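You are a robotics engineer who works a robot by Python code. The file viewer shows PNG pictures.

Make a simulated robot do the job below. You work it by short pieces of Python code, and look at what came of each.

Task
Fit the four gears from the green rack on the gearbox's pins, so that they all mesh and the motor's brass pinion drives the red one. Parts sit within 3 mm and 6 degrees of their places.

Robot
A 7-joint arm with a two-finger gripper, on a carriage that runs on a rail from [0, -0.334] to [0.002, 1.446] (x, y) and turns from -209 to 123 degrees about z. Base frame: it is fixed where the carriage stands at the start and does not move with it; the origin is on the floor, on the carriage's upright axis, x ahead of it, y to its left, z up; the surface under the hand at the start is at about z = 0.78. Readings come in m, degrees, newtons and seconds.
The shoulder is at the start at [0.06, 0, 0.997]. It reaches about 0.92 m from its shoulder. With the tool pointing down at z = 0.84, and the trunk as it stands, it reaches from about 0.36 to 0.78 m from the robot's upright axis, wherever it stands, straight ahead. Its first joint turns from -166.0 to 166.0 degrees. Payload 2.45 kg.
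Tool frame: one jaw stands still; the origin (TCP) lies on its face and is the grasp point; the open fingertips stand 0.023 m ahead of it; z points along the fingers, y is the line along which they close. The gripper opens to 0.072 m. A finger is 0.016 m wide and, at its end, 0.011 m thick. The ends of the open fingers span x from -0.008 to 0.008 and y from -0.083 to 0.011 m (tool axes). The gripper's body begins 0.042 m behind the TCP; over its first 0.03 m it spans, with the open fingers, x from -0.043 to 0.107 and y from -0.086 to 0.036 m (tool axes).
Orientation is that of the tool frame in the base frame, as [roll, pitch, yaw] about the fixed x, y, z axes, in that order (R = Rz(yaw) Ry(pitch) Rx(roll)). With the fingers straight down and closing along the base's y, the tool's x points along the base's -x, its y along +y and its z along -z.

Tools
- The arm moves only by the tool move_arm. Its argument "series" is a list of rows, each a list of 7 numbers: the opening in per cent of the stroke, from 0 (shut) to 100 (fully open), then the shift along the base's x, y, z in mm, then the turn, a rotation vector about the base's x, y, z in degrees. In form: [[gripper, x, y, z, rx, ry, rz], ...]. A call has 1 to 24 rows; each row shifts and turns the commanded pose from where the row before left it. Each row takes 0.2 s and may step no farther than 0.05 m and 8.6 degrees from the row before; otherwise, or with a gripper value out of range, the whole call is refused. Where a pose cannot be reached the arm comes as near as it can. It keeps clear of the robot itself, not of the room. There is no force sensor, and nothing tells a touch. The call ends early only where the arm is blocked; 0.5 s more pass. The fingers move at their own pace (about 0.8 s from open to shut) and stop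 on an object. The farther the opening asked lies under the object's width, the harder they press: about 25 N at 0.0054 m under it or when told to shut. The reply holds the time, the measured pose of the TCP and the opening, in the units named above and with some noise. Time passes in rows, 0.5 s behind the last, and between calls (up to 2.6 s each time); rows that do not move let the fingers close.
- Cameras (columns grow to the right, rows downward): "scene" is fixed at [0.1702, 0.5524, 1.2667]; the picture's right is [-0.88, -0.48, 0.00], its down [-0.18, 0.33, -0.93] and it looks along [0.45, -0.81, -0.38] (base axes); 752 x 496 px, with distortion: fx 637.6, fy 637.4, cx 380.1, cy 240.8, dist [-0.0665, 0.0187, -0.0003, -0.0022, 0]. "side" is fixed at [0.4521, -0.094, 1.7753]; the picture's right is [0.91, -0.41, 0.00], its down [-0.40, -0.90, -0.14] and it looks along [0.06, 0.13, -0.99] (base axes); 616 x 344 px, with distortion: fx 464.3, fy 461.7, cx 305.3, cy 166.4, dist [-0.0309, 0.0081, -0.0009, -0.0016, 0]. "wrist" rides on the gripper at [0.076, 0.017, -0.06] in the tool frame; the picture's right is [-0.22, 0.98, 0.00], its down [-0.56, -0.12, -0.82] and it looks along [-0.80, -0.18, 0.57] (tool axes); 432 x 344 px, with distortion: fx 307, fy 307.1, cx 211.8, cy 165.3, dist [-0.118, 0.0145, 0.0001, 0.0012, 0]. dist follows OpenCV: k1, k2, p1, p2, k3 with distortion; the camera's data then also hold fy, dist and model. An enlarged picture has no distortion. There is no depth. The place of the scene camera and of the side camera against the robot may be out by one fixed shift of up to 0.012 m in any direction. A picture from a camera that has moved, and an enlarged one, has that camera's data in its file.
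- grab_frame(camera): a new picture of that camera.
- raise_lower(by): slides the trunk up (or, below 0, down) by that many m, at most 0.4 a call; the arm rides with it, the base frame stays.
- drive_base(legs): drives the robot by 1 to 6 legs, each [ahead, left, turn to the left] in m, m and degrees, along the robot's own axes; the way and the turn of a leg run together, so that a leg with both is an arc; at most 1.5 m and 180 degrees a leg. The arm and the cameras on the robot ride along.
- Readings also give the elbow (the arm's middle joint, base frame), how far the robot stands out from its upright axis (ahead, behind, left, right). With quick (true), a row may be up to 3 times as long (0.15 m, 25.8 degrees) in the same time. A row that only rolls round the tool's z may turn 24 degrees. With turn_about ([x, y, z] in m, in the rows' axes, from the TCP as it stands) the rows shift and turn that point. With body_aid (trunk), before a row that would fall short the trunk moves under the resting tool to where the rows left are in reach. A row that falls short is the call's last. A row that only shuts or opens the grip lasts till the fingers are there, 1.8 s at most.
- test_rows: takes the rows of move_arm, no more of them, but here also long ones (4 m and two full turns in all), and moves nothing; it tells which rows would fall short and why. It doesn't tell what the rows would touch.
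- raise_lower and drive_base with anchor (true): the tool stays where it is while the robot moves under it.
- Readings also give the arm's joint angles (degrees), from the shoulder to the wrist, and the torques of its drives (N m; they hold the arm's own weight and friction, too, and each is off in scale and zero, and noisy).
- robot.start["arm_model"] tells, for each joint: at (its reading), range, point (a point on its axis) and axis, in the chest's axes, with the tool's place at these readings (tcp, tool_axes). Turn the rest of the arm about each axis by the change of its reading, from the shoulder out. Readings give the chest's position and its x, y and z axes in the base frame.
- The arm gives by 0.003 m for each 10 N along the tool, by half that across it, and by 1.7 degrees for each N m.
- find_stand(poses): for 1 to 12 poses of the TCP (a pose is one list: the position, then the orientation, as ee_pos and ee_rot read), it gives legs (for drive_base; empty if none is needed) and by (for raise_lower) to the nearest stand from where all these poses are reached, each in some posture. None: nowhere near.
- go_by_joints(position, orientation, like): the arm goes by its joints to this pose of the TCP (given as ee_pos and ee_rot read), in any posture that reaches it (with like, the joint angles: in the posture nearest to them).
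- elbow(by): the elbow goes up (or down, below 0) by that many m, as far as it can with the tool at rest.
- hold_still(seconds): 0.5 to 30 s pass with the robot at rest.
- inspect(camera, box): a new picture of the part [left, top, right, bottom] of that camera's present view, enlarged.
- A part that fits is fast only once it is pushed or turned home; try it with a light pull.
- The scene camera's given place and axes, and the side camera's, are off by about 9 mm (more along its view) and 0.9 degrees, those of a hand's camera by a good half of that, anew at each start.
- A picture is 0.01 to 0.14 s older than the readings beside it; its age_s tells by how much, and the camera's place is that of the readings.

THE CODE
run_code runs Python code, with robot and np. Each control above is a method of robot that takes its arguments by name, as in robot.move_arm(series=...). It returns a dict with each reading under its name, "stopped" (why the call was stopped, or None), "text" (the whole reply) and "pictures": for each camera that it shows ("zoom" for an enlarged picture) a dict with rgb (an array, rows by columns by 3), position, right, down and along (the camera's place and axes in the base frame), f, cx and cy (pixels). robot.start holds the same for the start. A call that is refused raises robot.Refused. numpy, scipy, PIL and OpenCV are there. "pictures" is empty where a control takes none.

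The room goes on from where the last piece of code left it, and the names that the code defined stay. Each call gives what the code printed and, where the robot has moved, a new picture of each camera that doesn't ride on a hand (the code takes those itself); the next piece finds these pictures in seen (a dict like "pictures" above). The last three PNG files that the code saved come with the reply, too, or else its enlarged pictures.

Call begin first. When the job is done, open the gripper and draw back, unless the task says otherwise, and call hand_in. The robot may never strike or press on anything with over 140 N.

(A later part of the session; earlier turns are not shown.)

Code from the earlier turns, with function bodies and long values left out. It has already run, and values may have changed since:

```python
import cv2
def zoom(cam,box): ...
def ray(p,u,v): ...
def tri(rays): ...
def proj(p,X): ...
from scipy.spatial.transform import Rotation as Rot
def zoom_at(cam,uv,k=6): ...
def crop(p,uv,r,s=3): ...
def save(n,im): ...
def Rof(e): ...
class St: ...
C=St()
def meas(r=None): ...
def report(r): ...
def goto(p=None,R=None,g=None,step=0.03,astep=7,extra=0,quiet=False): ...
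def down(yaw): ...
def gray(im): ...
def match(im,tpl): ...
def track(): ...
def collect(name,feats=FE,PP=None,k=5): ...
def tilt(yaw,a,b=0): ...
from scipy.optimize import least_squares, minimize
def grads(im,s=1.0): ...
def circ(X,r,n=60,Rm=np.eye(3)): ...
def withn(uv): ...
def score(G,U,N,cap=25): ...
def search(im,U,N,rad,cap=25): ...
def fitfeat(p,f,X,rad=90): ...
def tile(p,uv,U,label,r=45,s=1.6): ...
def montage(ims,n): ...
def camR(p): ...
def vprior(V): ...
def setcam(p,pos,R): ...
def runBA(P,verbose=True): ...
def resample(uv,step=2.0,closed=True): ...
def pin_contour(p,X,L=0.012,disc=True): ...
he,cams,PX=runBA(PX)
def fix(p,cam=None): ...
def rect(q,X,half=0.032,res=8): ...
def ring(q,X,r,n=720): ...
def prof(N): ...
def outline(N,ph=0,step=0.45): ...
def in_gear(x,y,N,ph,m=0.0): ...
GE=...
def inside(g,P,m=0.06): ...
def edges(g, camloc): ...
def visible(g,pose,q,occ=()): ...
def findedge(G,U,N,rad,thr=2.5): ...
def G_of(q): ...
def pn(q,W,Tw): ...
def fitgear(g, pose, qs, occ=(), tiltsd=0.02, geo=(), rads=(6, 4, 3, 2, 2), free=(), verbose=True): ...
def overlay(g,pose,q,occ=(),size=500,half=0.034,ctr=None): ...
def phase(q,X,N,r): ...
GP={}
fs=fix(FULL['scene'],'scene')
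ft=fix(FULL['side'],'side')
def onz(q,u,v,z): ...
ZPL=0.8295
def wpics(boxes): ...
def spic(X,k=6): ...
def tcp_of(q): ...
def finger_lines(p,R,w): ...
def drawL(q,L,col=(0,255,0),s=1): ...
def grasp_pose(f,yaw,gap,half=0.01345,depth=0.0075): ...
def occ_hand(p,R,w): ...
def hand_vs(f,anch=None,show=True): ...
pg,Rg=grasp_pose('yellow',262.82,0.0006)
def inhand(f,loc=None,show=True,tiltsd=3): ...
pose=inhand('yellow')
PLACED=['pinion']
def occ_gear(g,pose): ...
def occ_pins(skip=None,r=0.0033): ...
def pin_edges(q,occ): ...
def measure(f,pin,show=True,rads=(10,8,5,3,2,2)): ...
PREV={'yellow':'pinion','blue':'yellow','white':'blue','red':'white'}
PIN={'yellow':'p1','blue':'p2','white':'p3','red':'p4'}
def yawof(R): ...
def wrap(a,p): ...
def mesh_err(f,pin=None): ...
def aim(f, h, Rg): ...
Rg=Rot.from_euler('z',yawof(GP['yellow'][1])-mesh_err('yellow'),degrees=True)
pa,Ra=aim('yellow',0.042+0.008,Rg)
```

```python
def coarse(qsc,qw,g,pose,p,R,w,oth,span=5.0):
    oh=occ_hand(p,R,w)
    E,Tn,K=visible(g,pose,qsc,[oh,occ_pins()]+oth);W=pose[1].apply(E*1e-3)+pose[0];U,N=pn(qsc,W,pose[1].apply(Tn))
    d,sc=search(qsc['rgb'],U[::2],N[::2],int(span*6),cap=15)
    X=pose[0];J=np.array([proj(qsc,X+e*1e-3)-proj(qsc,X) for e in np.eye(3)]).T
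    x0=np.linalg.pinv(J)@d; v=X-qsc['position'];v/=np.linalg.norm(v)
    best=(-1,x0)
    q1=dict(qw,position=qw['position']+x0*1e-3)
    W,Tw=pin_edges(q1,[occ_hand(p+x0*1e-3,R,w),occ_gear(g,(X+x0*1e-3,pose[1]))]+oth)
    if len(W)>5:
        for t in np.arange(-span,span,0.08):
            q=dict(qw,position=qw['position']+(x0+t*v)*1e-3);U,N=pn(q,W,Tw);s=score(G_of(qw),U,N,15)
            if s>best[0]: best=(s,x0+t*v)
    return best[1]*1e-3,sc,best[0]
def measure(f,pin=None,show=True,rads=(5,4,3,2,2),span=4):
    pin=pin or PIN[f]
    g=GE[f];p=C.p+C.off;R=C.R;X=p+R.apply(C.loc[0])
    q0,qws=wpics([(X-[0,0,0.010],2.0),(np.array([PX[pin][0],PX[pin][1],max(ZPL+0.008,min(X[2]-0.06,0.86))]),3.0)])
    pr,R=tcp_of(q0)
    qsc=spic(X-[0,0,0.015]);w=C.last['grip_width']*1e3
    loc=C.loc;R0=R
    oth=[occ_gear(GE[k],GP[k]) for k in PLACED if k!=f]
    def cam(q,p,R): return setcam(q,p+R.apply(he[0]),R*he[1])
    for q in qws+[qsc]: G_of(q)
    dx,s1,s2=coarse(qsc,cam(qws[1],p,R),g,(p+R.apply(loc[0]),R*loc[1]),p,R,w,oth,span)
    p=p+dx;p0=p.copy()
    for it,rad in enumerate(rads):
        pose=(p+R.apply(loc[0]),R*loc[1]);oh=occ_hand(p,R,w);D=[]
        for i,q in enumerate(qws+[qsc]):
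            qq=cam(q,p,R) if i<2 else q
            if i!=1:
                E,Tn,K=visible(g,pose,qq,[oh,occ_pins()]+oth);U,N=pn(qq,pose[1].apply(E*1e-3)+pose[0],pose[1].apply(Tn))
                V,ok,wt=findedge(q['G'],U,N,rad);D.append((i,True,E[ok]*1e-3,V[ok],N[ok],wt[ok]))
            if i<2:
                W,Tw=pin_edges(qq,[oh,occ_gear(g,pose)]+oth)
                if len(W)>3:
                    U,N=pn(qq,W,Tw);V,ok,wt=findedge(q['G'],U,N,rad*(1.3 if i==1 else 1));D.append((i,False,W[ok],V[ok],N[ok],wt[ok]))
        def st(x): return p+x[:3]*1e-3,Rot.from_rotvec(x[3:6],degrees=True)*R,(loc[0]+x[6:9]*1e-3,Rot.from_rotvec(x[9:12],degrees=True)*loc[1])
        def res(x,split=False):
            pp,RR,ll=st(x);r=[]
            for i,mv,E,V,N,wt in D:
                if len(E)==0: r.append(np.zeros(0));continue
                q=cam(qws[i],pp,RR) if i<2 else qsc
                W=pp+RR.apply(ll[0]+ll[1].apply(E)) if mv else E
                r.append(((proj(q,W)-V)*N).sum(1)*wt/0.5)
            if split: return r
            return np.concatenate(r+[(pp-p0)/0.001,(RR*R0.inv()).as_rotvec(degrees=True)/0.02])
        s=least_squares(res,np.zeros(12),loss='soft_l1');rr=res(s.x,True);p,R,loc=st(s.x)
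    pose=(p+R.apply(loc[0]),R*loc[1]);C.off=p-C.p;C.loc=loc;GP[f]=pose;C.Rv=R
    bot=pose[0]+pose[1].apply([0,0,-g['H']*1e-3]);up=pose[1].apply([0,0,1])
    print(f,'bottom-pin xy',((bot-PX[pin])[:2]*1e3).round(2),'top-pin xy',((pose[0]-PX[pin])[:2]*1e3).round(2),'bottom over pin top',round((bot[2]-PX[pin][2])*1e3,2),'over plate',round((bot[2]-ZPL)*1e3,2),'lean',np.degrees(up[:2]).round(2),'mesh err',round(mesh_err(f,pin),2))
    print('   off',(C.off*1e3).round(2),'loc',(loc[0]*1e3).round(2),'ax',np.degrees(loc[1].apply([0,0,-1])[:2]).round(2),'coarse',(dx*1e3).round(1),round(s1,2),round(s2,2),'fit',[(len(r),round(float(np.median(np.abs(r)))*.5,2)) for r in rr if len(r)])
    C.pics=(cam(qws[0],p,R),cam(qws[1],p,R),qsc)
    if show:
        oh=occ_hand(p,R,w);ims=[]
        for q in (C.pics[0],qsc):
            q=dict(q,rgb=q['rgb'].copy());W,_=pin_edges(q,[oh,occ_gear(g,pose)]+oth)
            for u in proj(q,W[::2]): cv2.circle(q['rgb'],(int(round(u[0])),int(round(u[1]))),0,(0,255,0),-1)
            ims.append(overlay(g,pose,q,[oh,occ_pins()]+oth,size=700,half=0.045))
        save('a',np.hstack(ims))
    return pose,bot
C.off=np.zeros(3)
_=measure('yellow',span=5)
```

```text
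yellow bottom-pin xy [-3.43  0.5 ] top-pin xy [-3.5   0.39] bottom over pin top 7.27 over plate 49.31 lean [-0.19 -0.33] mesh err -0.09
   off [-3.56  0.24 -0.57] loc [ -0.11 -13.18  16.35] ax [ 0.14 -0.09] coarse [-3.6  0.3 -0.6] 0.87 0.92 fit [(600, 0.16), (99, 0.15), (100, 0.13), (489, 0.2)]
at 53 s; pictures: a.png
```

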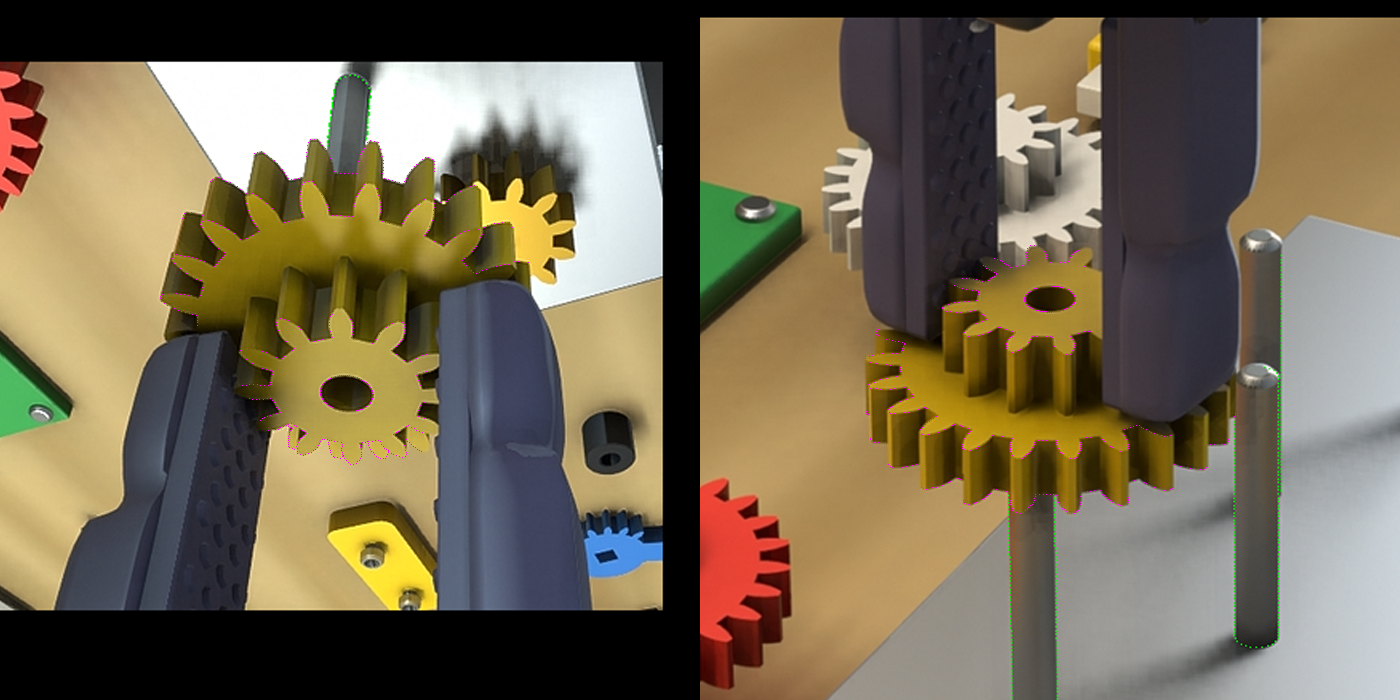

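```python
def step_to(f,h,n=None,show=True,rot=True,step=0.004,gain=1.0):
    Rg=Rot.from_euler('z',yawof(GP[f][1])-mesh_err(f),degrees=True)
    if rot:
        dR=Rg*GP[f][1].inv(); Rn=dR*C.R
    else: dR=Rot.identity(); Rn=C.R
    # place the gear's middle on the axis
    mid=C.loc[0]+C.loc[1].apply([0,0,-GE[f]['H']*1e-3])
    tgt=np.array([*PX[PIN[f]][:2],ZPL+h])
    pn_=tgt-(dR*C.Rv).apply(mid)-C.off
    pn_[:2]=C.p[:2]+gain*(pn_[:2]-C.p[:2])
    goto(pn_,Rn,step=step,extra=1)
    return measure(f,show=show)
_=step_to('yellow',0.042+0.004)
_=step_to('yellow',0.042+0.002)
```

```text
t 53.7 pos [0.4727, 0.0193, 0.9132] rot [179.7, 0.3, -97.0] grip 0.0258 dpos mm [-0.3 -0.1  1.8] drot [ 0.28  0.14 -0.18] stopped None
yellow bottom-pin xy [1.64 0.01] top-pin xy [ 1.7  -0.01] bottom over pin top 4.9 over plate 46.94 lean [ 0.18 -0.07] mesh err -0.07
   off [-1.79  0.26  0.38] loc [ -0.07 -13.17  16.32] ax [ 0.11 -0.1 ] coarse [1.8 0.1 1.1] 0.88 0.98 fit [(574, 0.15), (139, 0.08), (149, 0.1), (513, 0.18)]
t 54.1 pos [0.4715, 0.0209, 0.9091] rot [179.7, 0.3, -97.1] grip 0.0258 dpos mm [0.2 1.5 0.6] drot [ 0.35  0.31 -0.35] stopped None
yellow bottom-pin xy [0.14 0.45] top-pin xy [0.23 0.41] bottom over pin top 1.74 over plate 43.79 lean [ 0.26 -0.14] mesh err -0.18
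   off [-1.53  0.58  0.29] loc [ -0.13 -13.2   16.39] ax [ 0.22 -0.07] coarse [ 0.3  0.3 -0.2] 0.88 0.92 fit [(594, 0.15), (108, 0.08), (115, 0.13), (516, 0.2)]
at 54 s; pictures: scene, side, a.png
```

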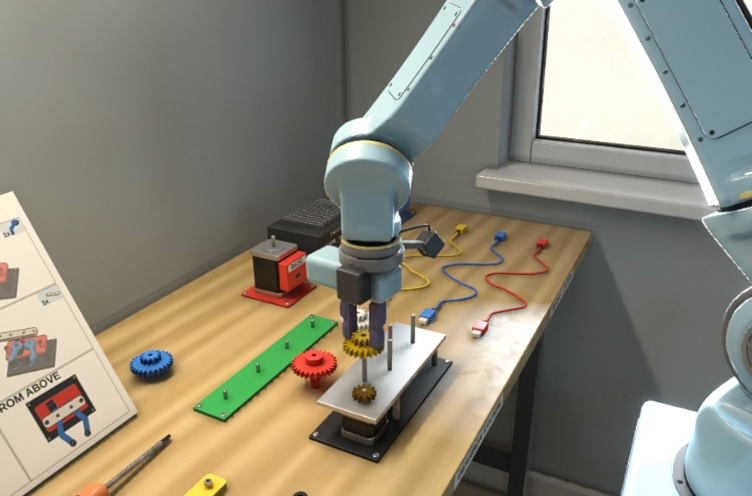

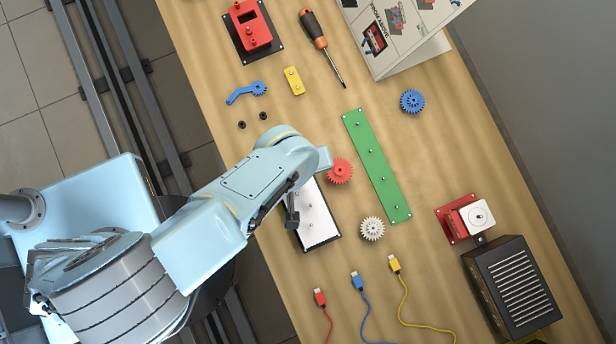

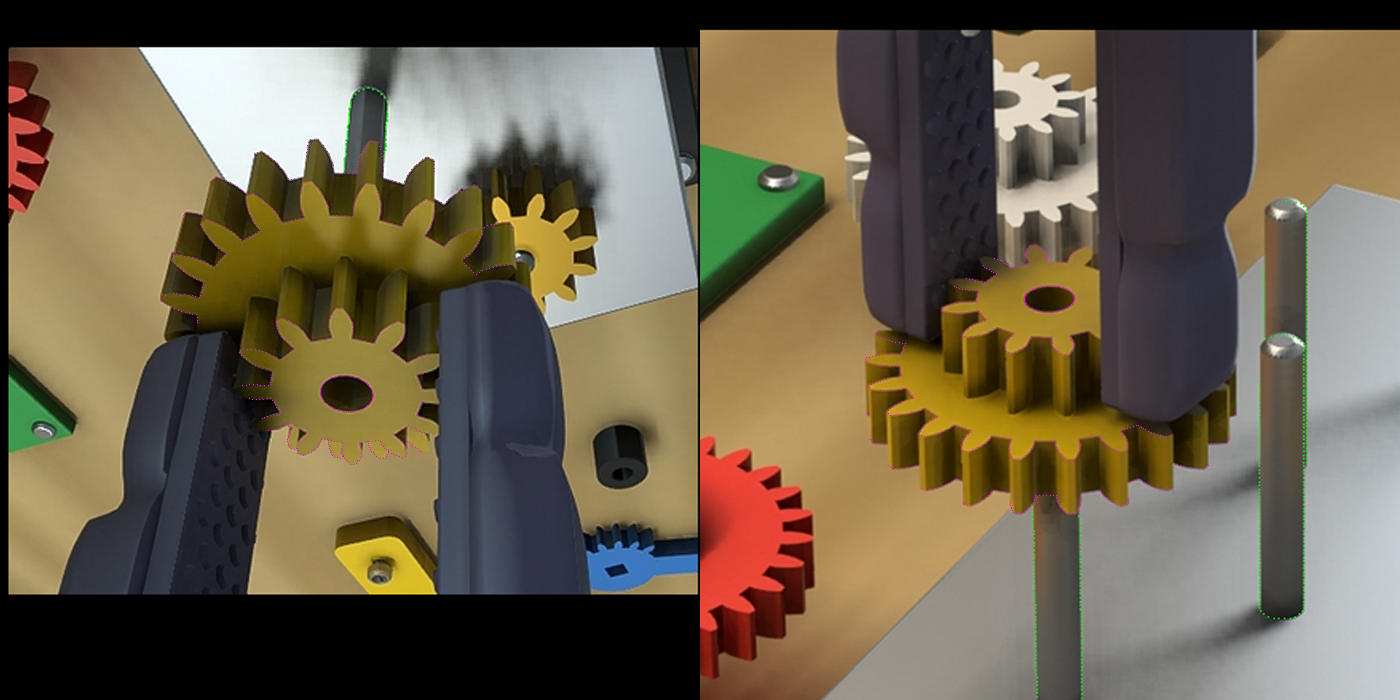

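```python
_=step_to('yellow',0.042-0.003,rot=False,step=0.002,gain=0.6)
```

```text
t 55.3 pos [0.4705, 0.0199, 0.9038] rot [-179.9, -0.3, -96.7] grip 0.0258 dpos mm [-0.7  0.7  0.1] drot [-0.29 -0.01  0.05] stopped None
yellow bottom-pin xy [0.34 0.19] top-pin xy [0.38 0.24] bottom over pin top -3.27 over plate 38.78 lean [0.11 0.15] mesh err 0.09
   off [-1.32  0.78  0.01] loc [ -0.11 -13.18  16.37] ax [ 0.04 -0.06] coarse [ 0.1  0.2 -0.3] 0.88 0.86 fit [(590, 0.17), (88, 0.1), (114, 0.12), (521, 0.19)]
at 55 s; pictures: scene, side, a.png
```

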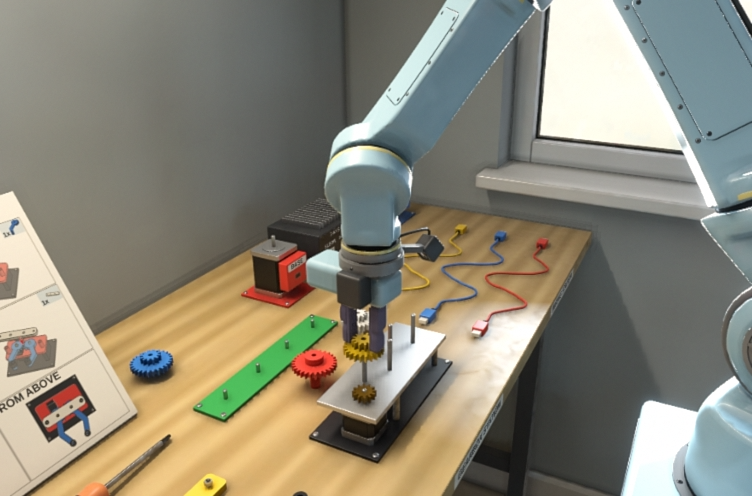

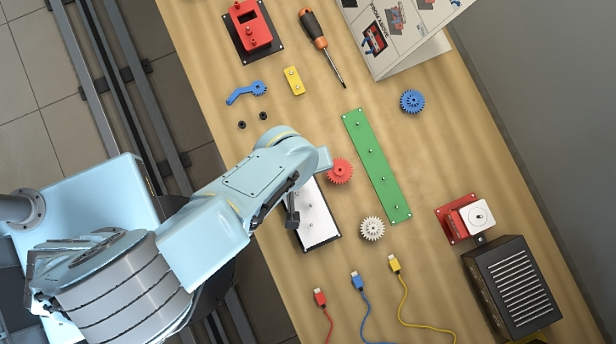

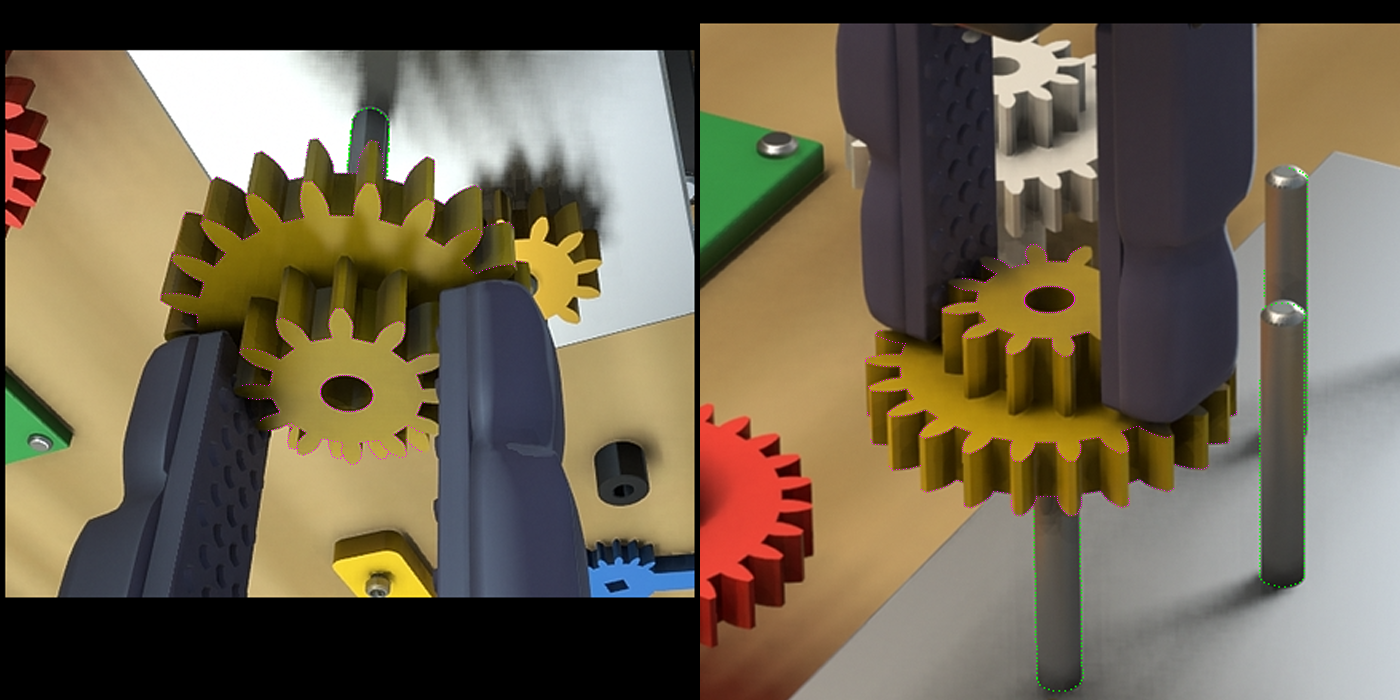

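```python
def slide(f,hs,gain=0.5):
    for h in hs:
        l0=C.loc[0].copy()
        pose,bot=step_to(f,h,rot=False,step=0.003,gain=gain)
        if bot[2]-ZPL-h>0.002 or np.linalg.norm(C.loc[0]-l0)>0.001:
            print('NOT FOLLOWING');return False
    return True
slide('yellow',[0.032,0.024,0.017,0.011])
```

```text
t 56.1 pos [0.4704, 0.0197, 0.896] rot [-179.8, 0.0, -96.6] grip 0.0258 dpos mm [-0.6  0.6 -0.9] drot [-0.01 -0.15  0.15] stopped None
yellow bottom-pin xy [0.3  0.15] top-pin xy [0.23 0.25] bottom over pin top -10.39 over plate 31.65 lean [-0.23  0.28] mesh err 0.24
   off [-1.39  0.85 -0.42] loc [ -0.09 -13.18  16.35] ax [ 0.19 -0.12] coarse [-0.1  0.  -0.5] 0.87 0.65 fit [(607, 0.16), (57, 0.13), (107, 0.14), (515, 0.18)]
t 57.1 pos [0.4702, 0.0204, 0.8888] rot [-179.7, 0.0, -96.6] grip 0.0258 dpos mm [-0.7  1.4 -0.4] drot [-0.02 -0.25  0.15] stopped None
yellow bottom-pin xy [-0.03  0.14] top-pin xy [-0.14  0.22] bottom over pin top -17.61 over plate 24.43 lean [-0.31  0.24] mesh err 0.28
   off [-1.62  0.88  0.03] loc [ -0.11 -13.18  16.38] ax [ 0.13 -0.13] coarse [-0.2  0.1  0.5] 0.86 0.48 fit [(586, 0.14), (41, 0.16), (79, 0.16), (519, 0.18)]
t 58.0 pos [0.4697, 0.0192, 0.8829] rot [-179.8, -0.3, -96.7] grip 0.0258 dpos mm [-1.2  0.3  1.1] drot [-0.3  -0.11  0.05] stopped None
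yellow bottom-pin xy [0.1  0.13] top-pin xy [-0.01  0.24] bottom over pin top -24.16 over plate 17.89 lean [-0.31  0.32] mesh err 0.21
   off [-1.55  0.98  0.92] loc [ -0.12 -13.2   16.41] ax [ 0.24 -0.07] coarse [0.1 0.2 0.9] 0.83 0.49 fit [(530, 0.13), (114, 0.23), (94, 0.16), (473, 0.15)]
t 59.0 pos [0.4706, 0.0203, 0.8748] rot [-179.9, 0.0, -96.7] grip 0.0258 dpos mm [-0.2  1.4 -0.1] drot [ 0.01 -0.05  0.05] stopped None
yellow bottom-pin xy [0.28 0.13] top-pin xy [0.19 0.18] bottom over pin top -32.02 over plate 10.03 lean [-0.29  0.15] mesh err 0.31
   off [-1.23  1.   -0.17] loc [ -0.04 -13.14  16.27] ax [ 0.22 -0.07] coarse [ 0.3 -0.1 -1. ] 0.83 0.66 fit [(441, 0.13), (173, 0.18), (122, 0.17), (439, 0.15)]
at 59 s; pictures: scene, side, a.png
```

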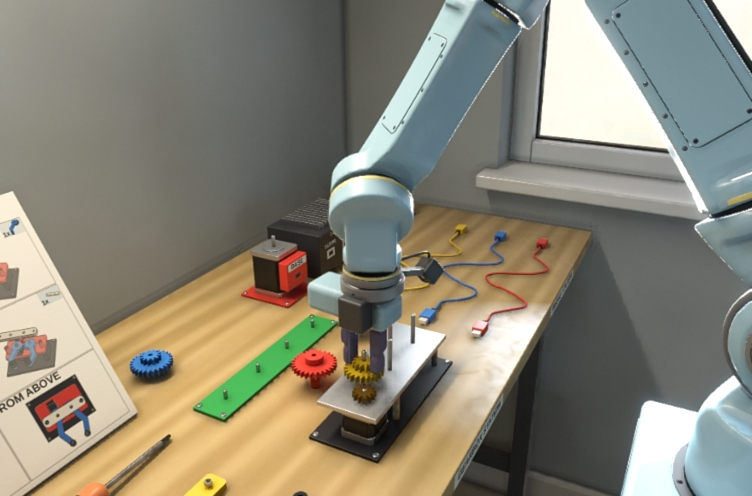

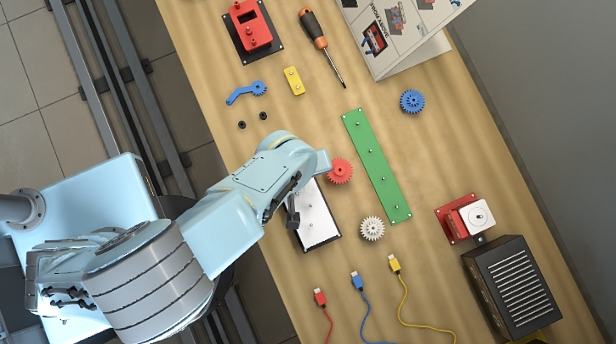

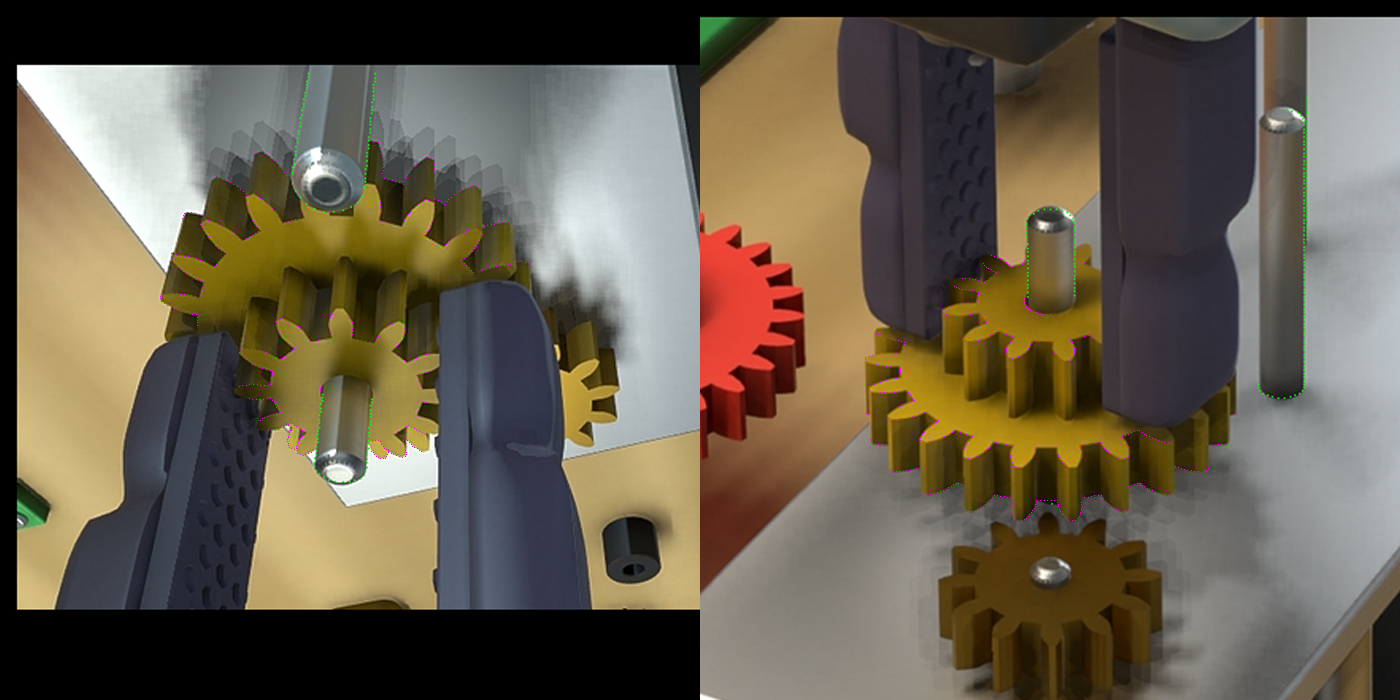

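```python
slide('yellow',[0.0065,0.003,0.0])
```

```text
t 59.6 pos [0.47, 0.0193, 0.8729] rot [-179.8, 0.0, -96.7] grip 0.0258 dpos mm [-0.7  0.5  1.5] drot [-0.01 -0.15  0.05] stopped None
yellow bottom-pin xy [0.27 0.23] top-pin xy [0.17 0.3 ] bottom over pin top -35.86 over plate 6.18 lean [-0.31  0.21] mesh err 0.38
   off [-1.12  1.16 -0.46] loc [ -0.04 -13.15  16.3 ] ax [ 0.26 -0.09] coarse [ 0.2  0.1 -0.4] 0.85 0.68 fit [(437, 0.14), (238, 0.13), (149, 0.18), (410, 0.14)]
t 60.3 pos [0.4705, 0.0193, 0.8696] rot [-179.8, 0.0, -96.7] grip 0.0258 dpos mm [-0.1  0.6  1.4] drot [-0.01 -0.15  0.05] stopped None
yellow bottom-pin xy [0.26 0.25] top-pin xy [0.15 0.31] bottom over pin top -38.5 over plate 3.55 lean [-0.34  0.17] mesh err 0.34
   off [-1.01  1.3   0.04] loc [ -0.02 -13.15  16.27] ax [ 0.29 -0.07] coarse [0.2 0.1 0.5] 0.85 0.72 fit [(433, 0.14), (271, 0.12), (159, 0.13), (397, 0.15)]
t 61.0 pos [0.4705, 0.0193, 0.8661] rot [-179.7, 0.0, -96.6] grip 0.0258 dpos mm [0.1 0.8 1.4] drot [-0.02 -0.25  0.15] stopped None
yellow bottom-pin xy [ 0.31 -0.23] top-pin xy [ 0.22 -0.18] bottom over pin top -41.27 over plate 0.78 lean [-0.27  0.14] mesh err 0.35
   off [-0.8   0.97  0.74] loc [  0.   -13.11  16.21] ax [0.22 0.08] coarse [ 0.2 -0.3  0.7] 0.85 0.84 fit [(470, 0.13), (313, 0.1), (197, 0.13), (364, 0.14)]
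at 61 s; pictures: scene, side, a.png
```

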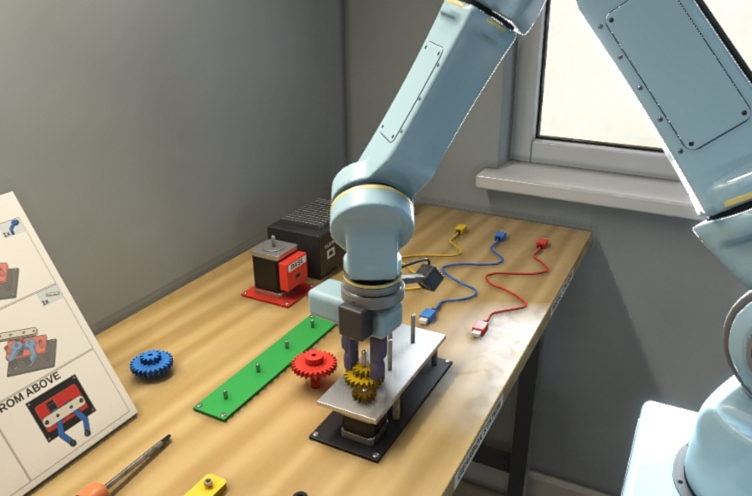

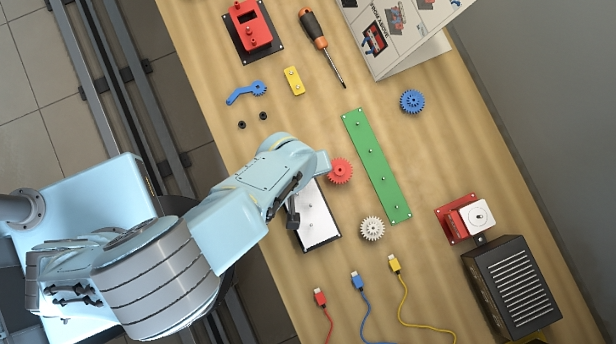

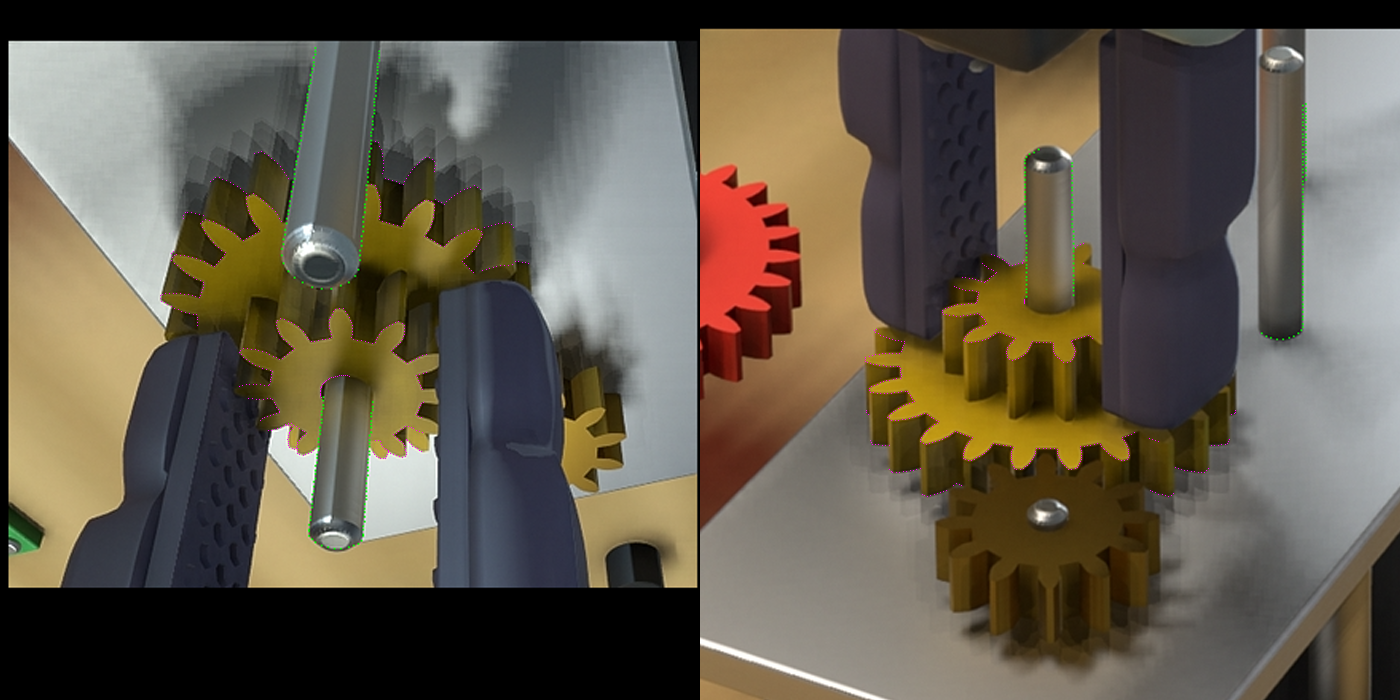

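```python
def release(gopen=50):
    goto(g=gopen,extra=2)
    goto(C.p+C.R.apply([0,0.0025,0]),extra=1)
    goto(C.p+[0,0,0.05],step=0.012)
release()
goto([0.56,-0.02,0.96],g=60)
def check(fs_,top=False):
    ims=[]
    for f in fs_:
        qs=[spic(GP[f][0]-[0,0,0.008])]
        if top: qs.append(fix(zoom_at('side',proj(ft,GP[f][0]))))
        occ=[occ_pins()]+[occ_gear(GE[k],GP[k]) for k in PLACED if k!=f]
        print(f,end=' ');GP[f],_,_=fitgear(GE[f],(GP[f][0],Rot.from_euler('z',yawof(GP[f][1]),degrees=True)),qs,occ,tiltsd=0.3,rads=(6,4,3,2,2))
        if f!='pinion': print('   rel pin',((GP[f][0]-PX[PIN[f]])[:2]*1e3).round(2),'over plate',round((GP[f][0][2]-ZPL)*1e3-GE[f]['H'],2),'mesh',round(mesh_err(f),2))
        ims.append(overlay(GE[f],GP[f],qs[0],occ,size=450))
    save('a',np.hstack(ims))
PLACED.append('yellow')
check(['pinion','yellow'])
```

```text
t 62.0 pos [0.4701, 0.0206, 0.8648] rot [-179.8, -0.1, -96.6] grip 0.0355 dpos mm [-0.3  2.1  0.1] drot [-0.11 -0.14  0.15] stopped None
t 62.5 pos [0.4675, 0.0183, 0.8638] rot [-179.7, -0.1, -96.6] grip 0.0355 dpos mm [-0.5 -0.5 -0.9] drot [-0.12 -0.23  0.15] stopped None
t 63.9 pos [0.4666, 0.0179, 0.9143] rot [-179.7, 0.0, -96.6] grip 0.0355 dpos mm [-1.4 -0.9 -0.4] drot [-0.02 -0.25  0.15] stopped None
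t 65.2 pos [0.5607, -0.0204, 0.9608] rot [-179.8, 0.0, -96.6] grip 0.0427 dpos mm [ 0.7 -0.4  0.8] drot [-0.01 -0.15  0.15] stopped None
pinion X [465.87  49.43 841.29] rpy [ 0.   -0.    0.11] {} n [282] med [0.13] sh []
yellow X [481.66  19.51 850.44] rpy [ 0.06  0.07 -5.22] {} n [647] med [0.16] sh []
   rel pin [-0.89  1.28] over plate 1.94 mesh 0.45
at 65 s; pictures: scene, side, a.png
```

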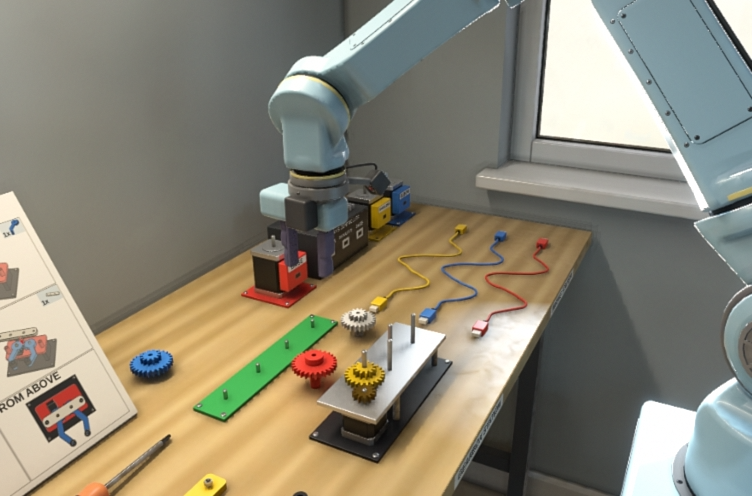

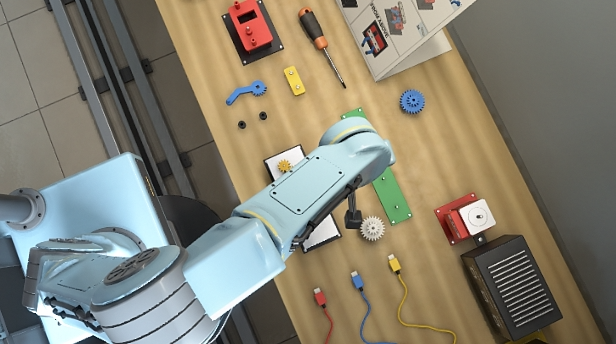

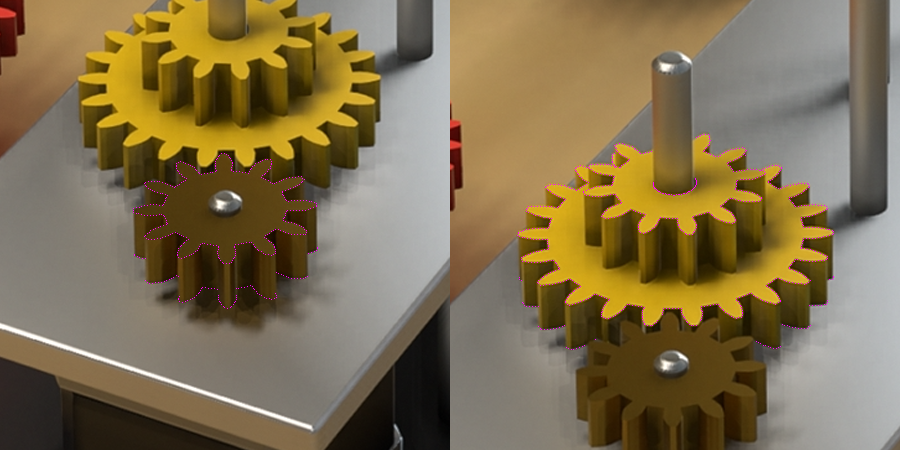

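```python
PXp=np.array([0.46657,0.04813,0.84018])
def check(fs_,top=False):
    ims=[]
    for f in fs_:
        qs=[spic(GP[f][0]-[0,0,0.008])]
        if top: qs.append(fix(zoom_at('side',proj(ft,GP[f][0]))))
        occ=[occ_pins()]+[occ_gear(GE[k],GP[k]) for k in PLACED if k!=f]
        pose,_,_=fitgear(GE[f],(GP[f][0],Rot.from_euler('z',yawof(GP[f][1]),degrees=True)),qs,occ,tiltsd=0.3,rads=(6,4,3,2,2),verbose=False)
        ims.append(overlay(GE[f],pose,qs[0],occ,size=450))
        ax=PXp if f=='pinion' else PX[PIN[f]]; X=pose[0]
        if not top:
            v=X-qs[0]['position'];X=X+v*((ax-X)[:2]@v[:2])/(v[:2]@v[:2])
        GP[f]=(X,pose[1])
        print(f,'rel pin',((X-ax)[:2]*1e3).round(2),'top z',round(X[2]*1e3,2),'over plate',round((X[2]-ZPL)*1e3-GE[f]['H'],2),'rpy',pose[1].as_euler('xyz',degrees=True).round(2),'mesh',None if f=='pinion' else round(mesh_err(f),2))
    save('a',montage(ims,min(3,len(ims))))
check(['pinion','yellow'])
o,d=ray(fs,13,191);Xs=o+d*(0.149-o[1])/d[1];print('sheet top corner',Xs,proj(ft,Xs))
C.off=np.array([0.5,0.5,-1.5])*1e-3
pg,Rg=grasp_pose('blue',287.28,0.002)
goto([0.70,0.0,0.91],Rg,g=58)
goto(pg+[0,-0.03,0.035]-C.off,Rg,step=0.02,extra=1)
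print(C.last['elbow'],C.last['joint angles'])
z=zoom('side',[330,0,490,130]);save('b',z['rgb'])
```

```text
pinion rel pin [0.02 0.01] top z 840.22 over plate 2.72 rpy [-0.    0.02  0.1 ] mesh None
yellow rel pin [-0.12 -0.07] top z 849.4 over plate 0.9 rpy [ 0.06  0.06 -5.21] mesh 0.54
sheet top corner [0.87242648 0.149      1.04624269] [474.54312818  -1.63182586]
t 66.8 pos [0.6981, -0.0008, 0.9087] rot [179.8, 0.1, -72.9] grip 0.0413 dpos mm [-1.9 -0.8 -1.3] drot [ 0.04  0.22 -0.18] stopped None
t 68.3 pos [0.7642, 0.0363, 0.8592] rot [179.9, 0.1, -72.9] grip 0.0413 dpos mm [-0.2 -0.  -0.7] drot [ 0.07  0.13 -0.18] stopped None
[0.4524, -0.0283, 1.108] [6.9, 69.5, 30.9, 43.7, -55.3, 86.2, -117.2]
at 68 s; pictures: scene, side, a.png, b.png
```

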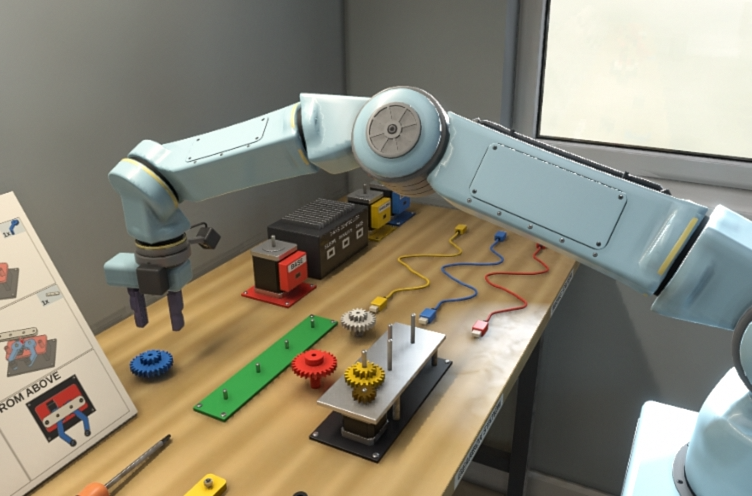

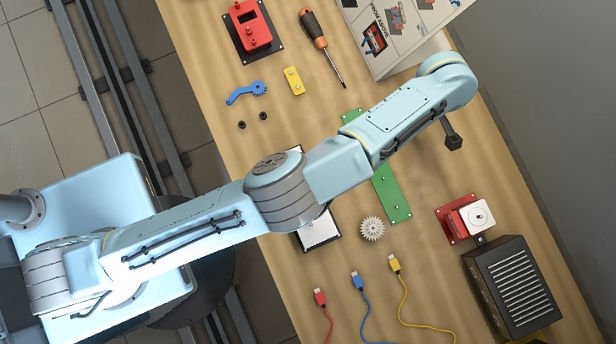

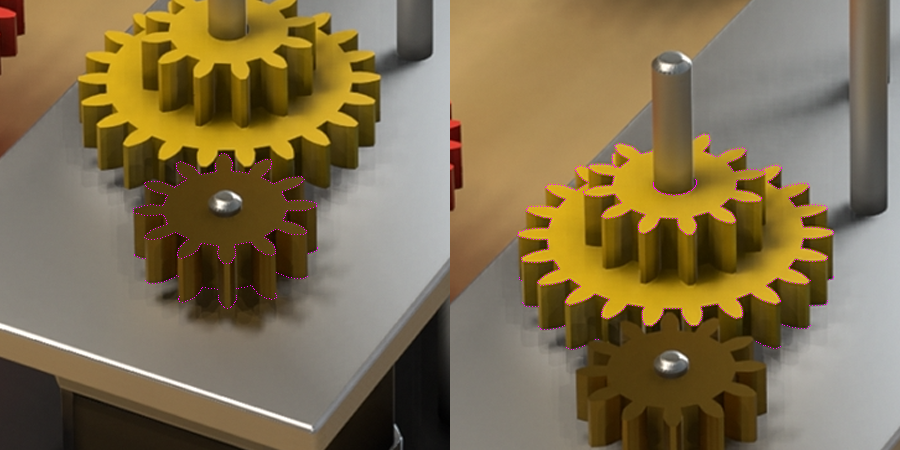

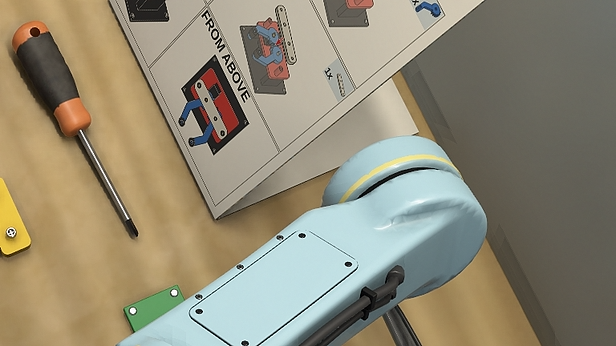

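```python
q=fix(z,'side')
for uv in [(385,138),(340,168),(420,138)]: print(uv,onz(q,*uv,1.04),onz(q,*uv,1.08))
for uv in [(217,218),(400,68)]:
    o,d=ray(q,*uv);print('edge',o+d*(0.149-o[1])/d[1])
```

```text
(385, 138) [0.7788 0.0897 1.04  ] [0.7613 0.0798 1.08  ]
(340, 168) [0.7441 0.0834 1.04  ] [0.7286 0.0739 1.08  ]
(420, 138) [0.799  0.0807 1.04  ] [0.7804 0.0713 1.08  ]
edge [0.73178743 0.149      0.77676602]
edge [0.84186828 0.149      0.96912297]
at 68 s; pictures: none, as the robot has not moved
```

```python
def hand_vs(f,show=True):
    q0,(qw,)=wpics([(GP[f][0]+[0,0,-0.006],2.0)])
    p,R=tcp_of(q0); w=C.last['grip_width']*1e3
    sh=(C.p+C.off)-p; qw['position']=qw['position']+sh; p=p+sh
    g=GE[f];X,Rg=GP[f];G_of(qw)
    occ=occ_hand(p,R,w)
    E,Tn,K=visible(g,GP[f],qw,[occ]);W=Rg.apply(E*1e-3)+X;U,N=pn(qw,W,Rg.apply(Tn))
    d,sc=search(qw['rgb'],U[::2],N[::2],28,cap=15)
    J=np.array([proj(qw,X-e*1e-3)-proj(qw,X) for e in np.eye(3)]).T
    qw['position']=qw['position']+np.linalg.pinv(J)@d*1e-3
    for rad in (7,5,4,3,2,2):
        occ=occ_hand(*tcp_of(qw),w)
        E,Tn,K=visible(g,GP[f],qw,[occ]);W=Rg.apply(E*1e-3)+X
        U,N=pn(qw,W,Rg.apply(Tn));V,ok,wt=findedge(G_of(qw),U,N,rad)
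        fr=lambda x:((proj(dict(qw,position=qw['position']+x*1e-3),W[ok])-V[ok])*N[ok]).sum(1)*wt[ok]/0.5
        s=least_squares(fr,np.zeros(3),loss='soft_l1');qw['position']=qw['position']+s.x*1e-3
    p,R=tcp_of(qw); C.off=p-C.p
    loc=R.inv().apply(X-p)*1e3
    print('tcp vis',(p*1e3).round(2),'off',(C.off*1e3).round(2),'gear top in tool',loc.round(2),'coarse',round(sc,2),'med',round(np.median(np.abs(s.fun))*.5,2),'n',ok.sum())
    if show:
        qs_=spic(X+[0,0,0.005])
        save('a',np.hstack([overlay(g,GP[f],qw,[occ],size=497),drawL(qs_,finger_lines(p,R,w))]))
    return loc
goto(pg+[0,0,0.02]-C.off,Rg,step=0.012,extra=1)
hand_vs('blue')
goto(pg+[0,0,0.011]-C.off,Rg,step=0.005,extra=1)
hand_vs('blue')
```

```text
t 69.4 pos [0.764, 0.0659, 0.8448] rot [179.9, 0.1, -72.9] grip 0.0413 dpos mm [-0.4 -0.4 -0.1] drot [ 0.07  0.13 -0.18] stopped None
tcp vis [763.48  67.06 843.67] off [-0.96  0.75 -1.22] gear top in tool [  0.71 -16.86  35.73] coarse 0.79 med 0.17 n 882
t 70.1 pos [0.7653, 0.0666, 0.8358] rot [179.9, 0.1, -72.9] grip 0.0413 dpos mm [-0.6  0.5  0.2] drot [ 0.07  0.13 -0.18] stopped None
tcp vis [765.79  67.54 834.47] off [-0.1   1.49 -1.14] gear top in tool [  0.44 -14.45  26.56] coarse 0.77 med 0.17 n 790
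at 70 s; pictures: scene, side, a.png
```

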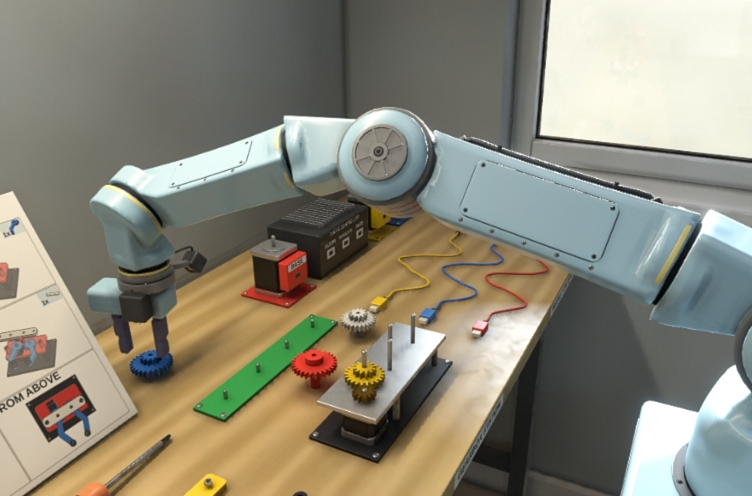

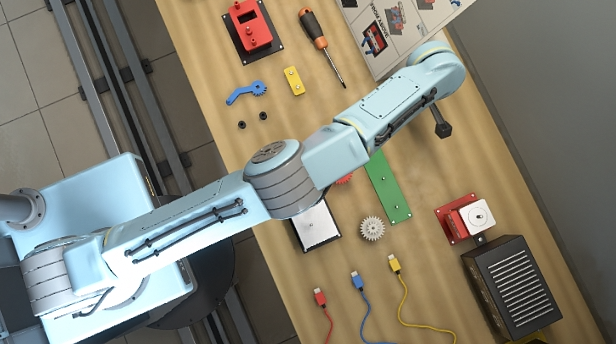

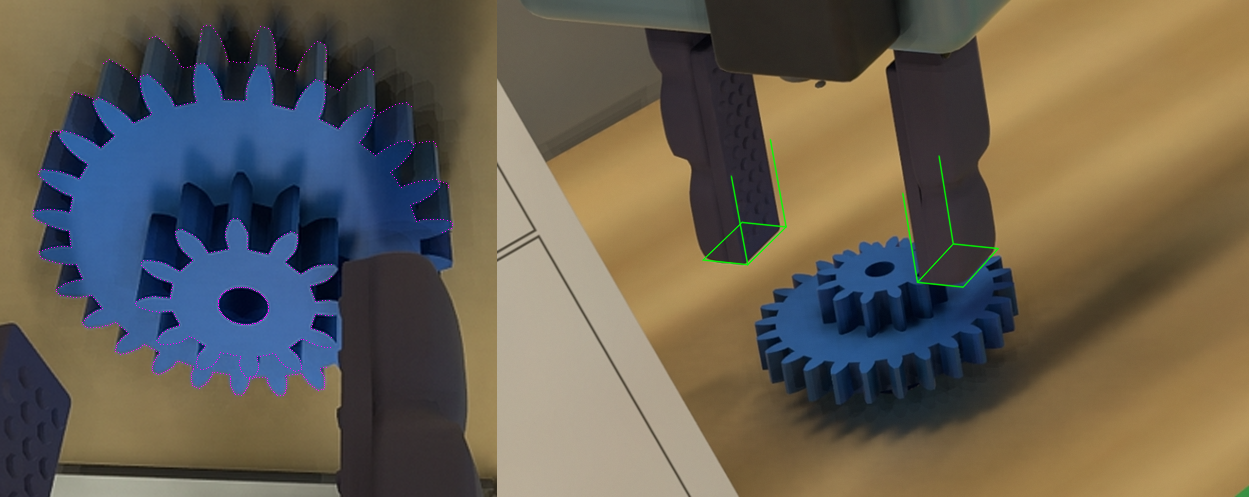

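```python
def nudge(f,loc,want,gain=1.0,step=0.004):
    d=C.R.apply((np.array(loc)-np.array(want))*1e-3*gain)
    goto(C.p+d,step=step,extra=1); return hand_vs(f)
loc=nudge('blue',[0.44,-14.45,26.56],[0,-15.1,18.5])
loc=nudge('blue',loc,[0,-14.1,15.9])
```

```text
t 71.1 pos [0.7647, 0.067, 0.8266] rot [179.9, 0.1, -72.9] grip 0.0413 dpos mm [-0.7  1.6 -1. ] drot [ 0.07  0.13 -0.18] stopped None
tcp vis [763.55  67.76 825.52] off [-1.85  2.32 -2.03] gear top in tool [  1.33 -16.5   17.62] coarse 0.73 med 0.18 n 762
t 71.6 pos [0.7661, 0.0661, 0.8238] rot [179.9, 0.1, -72.9] grip 0.0413 dpos mm [-2.   1.2 -2. ] drot [ 0.07  0.13 -0.18] stopped None
tcp vis [766.39  66.94 823.48] off [-1.71  2.06 -2.34] gear top in tool [ -0.34 -14.07  15.56] coarse 0.78 med 0.18 n 729
at 72 s; pictures: scene, side, a.png
```

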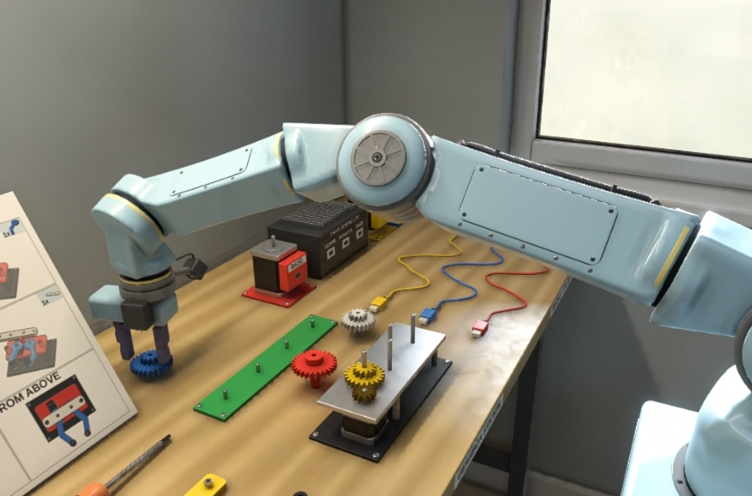

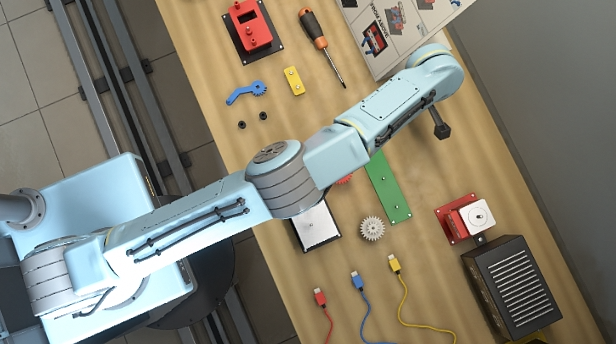

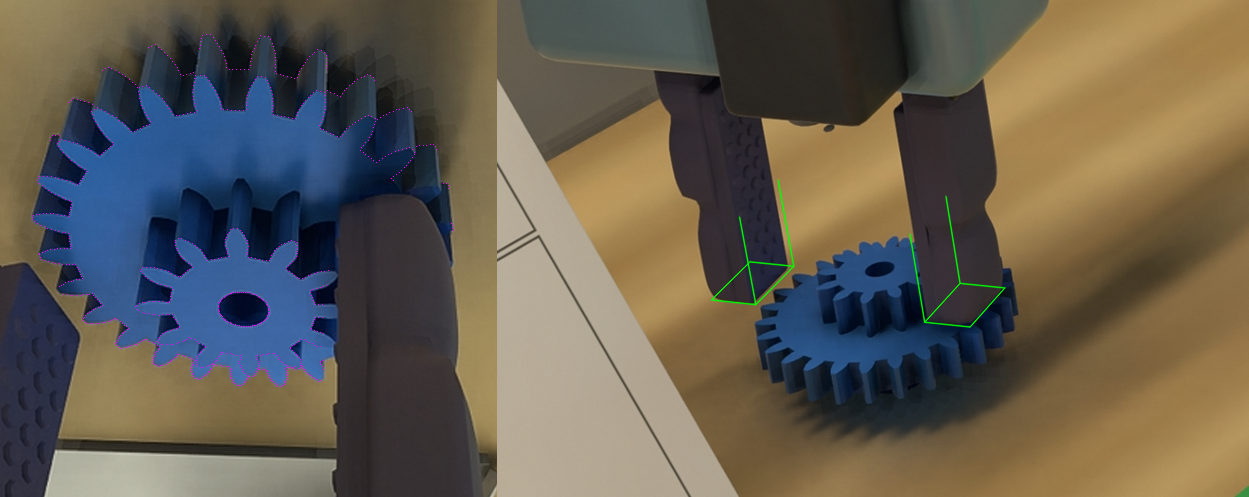

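```python
goto(g=44,extra=1); goto(g=25,extra=3)
C.loc=(np.array([loc[0]*1e-3,-0.0132,loc[2]*1e-3]),C.R.inv()*GP['blue'][1])
goto(C.p+[-0.002,-0.001,0.014],step=0.004,extra=1)
GP['blue']=inhand('blue')
save('a',spic(GP['blue'][0])['rgb'])
print(mesh_err('blue'))
```

```text
t 72.4 pos [0.7659, 0.0662, 0.824] rot [179.9, 0.1, -72.9] grip 0.0313 dpos mm [-2.2  1.3 -1.8] drot [ 0.07  0.13 -0.18] stopped None
t 73.8 pos [0.7659, 0.0661, 0.8239] rot [179.9, 0.1, -72.9] grip 0.0256 dpos mm [-2.2  1.2 -1.9] drot [ 0.07  0.13 -0.18] stopped None
t 75.0 pos [0.7649, 0.064, 0.8385] rot [179.9, 0.1, -72.9] grip 0.0256 dpos mm [-1.2  0.1 -1.3] drot [ 0.07  0.13 -0.18] stopped None
X [776.85  70.05 821.82] rpy [-0.14  0.07  2.2 ] {} n [623] med [0.18] sh []
in tool [ -0.25 -13.17  15.63] axis in tool (deg) [ 0.21 -0.06]
-0.7930711461137854
at 75 s; pictures: scene, side, b.png, a.png
```

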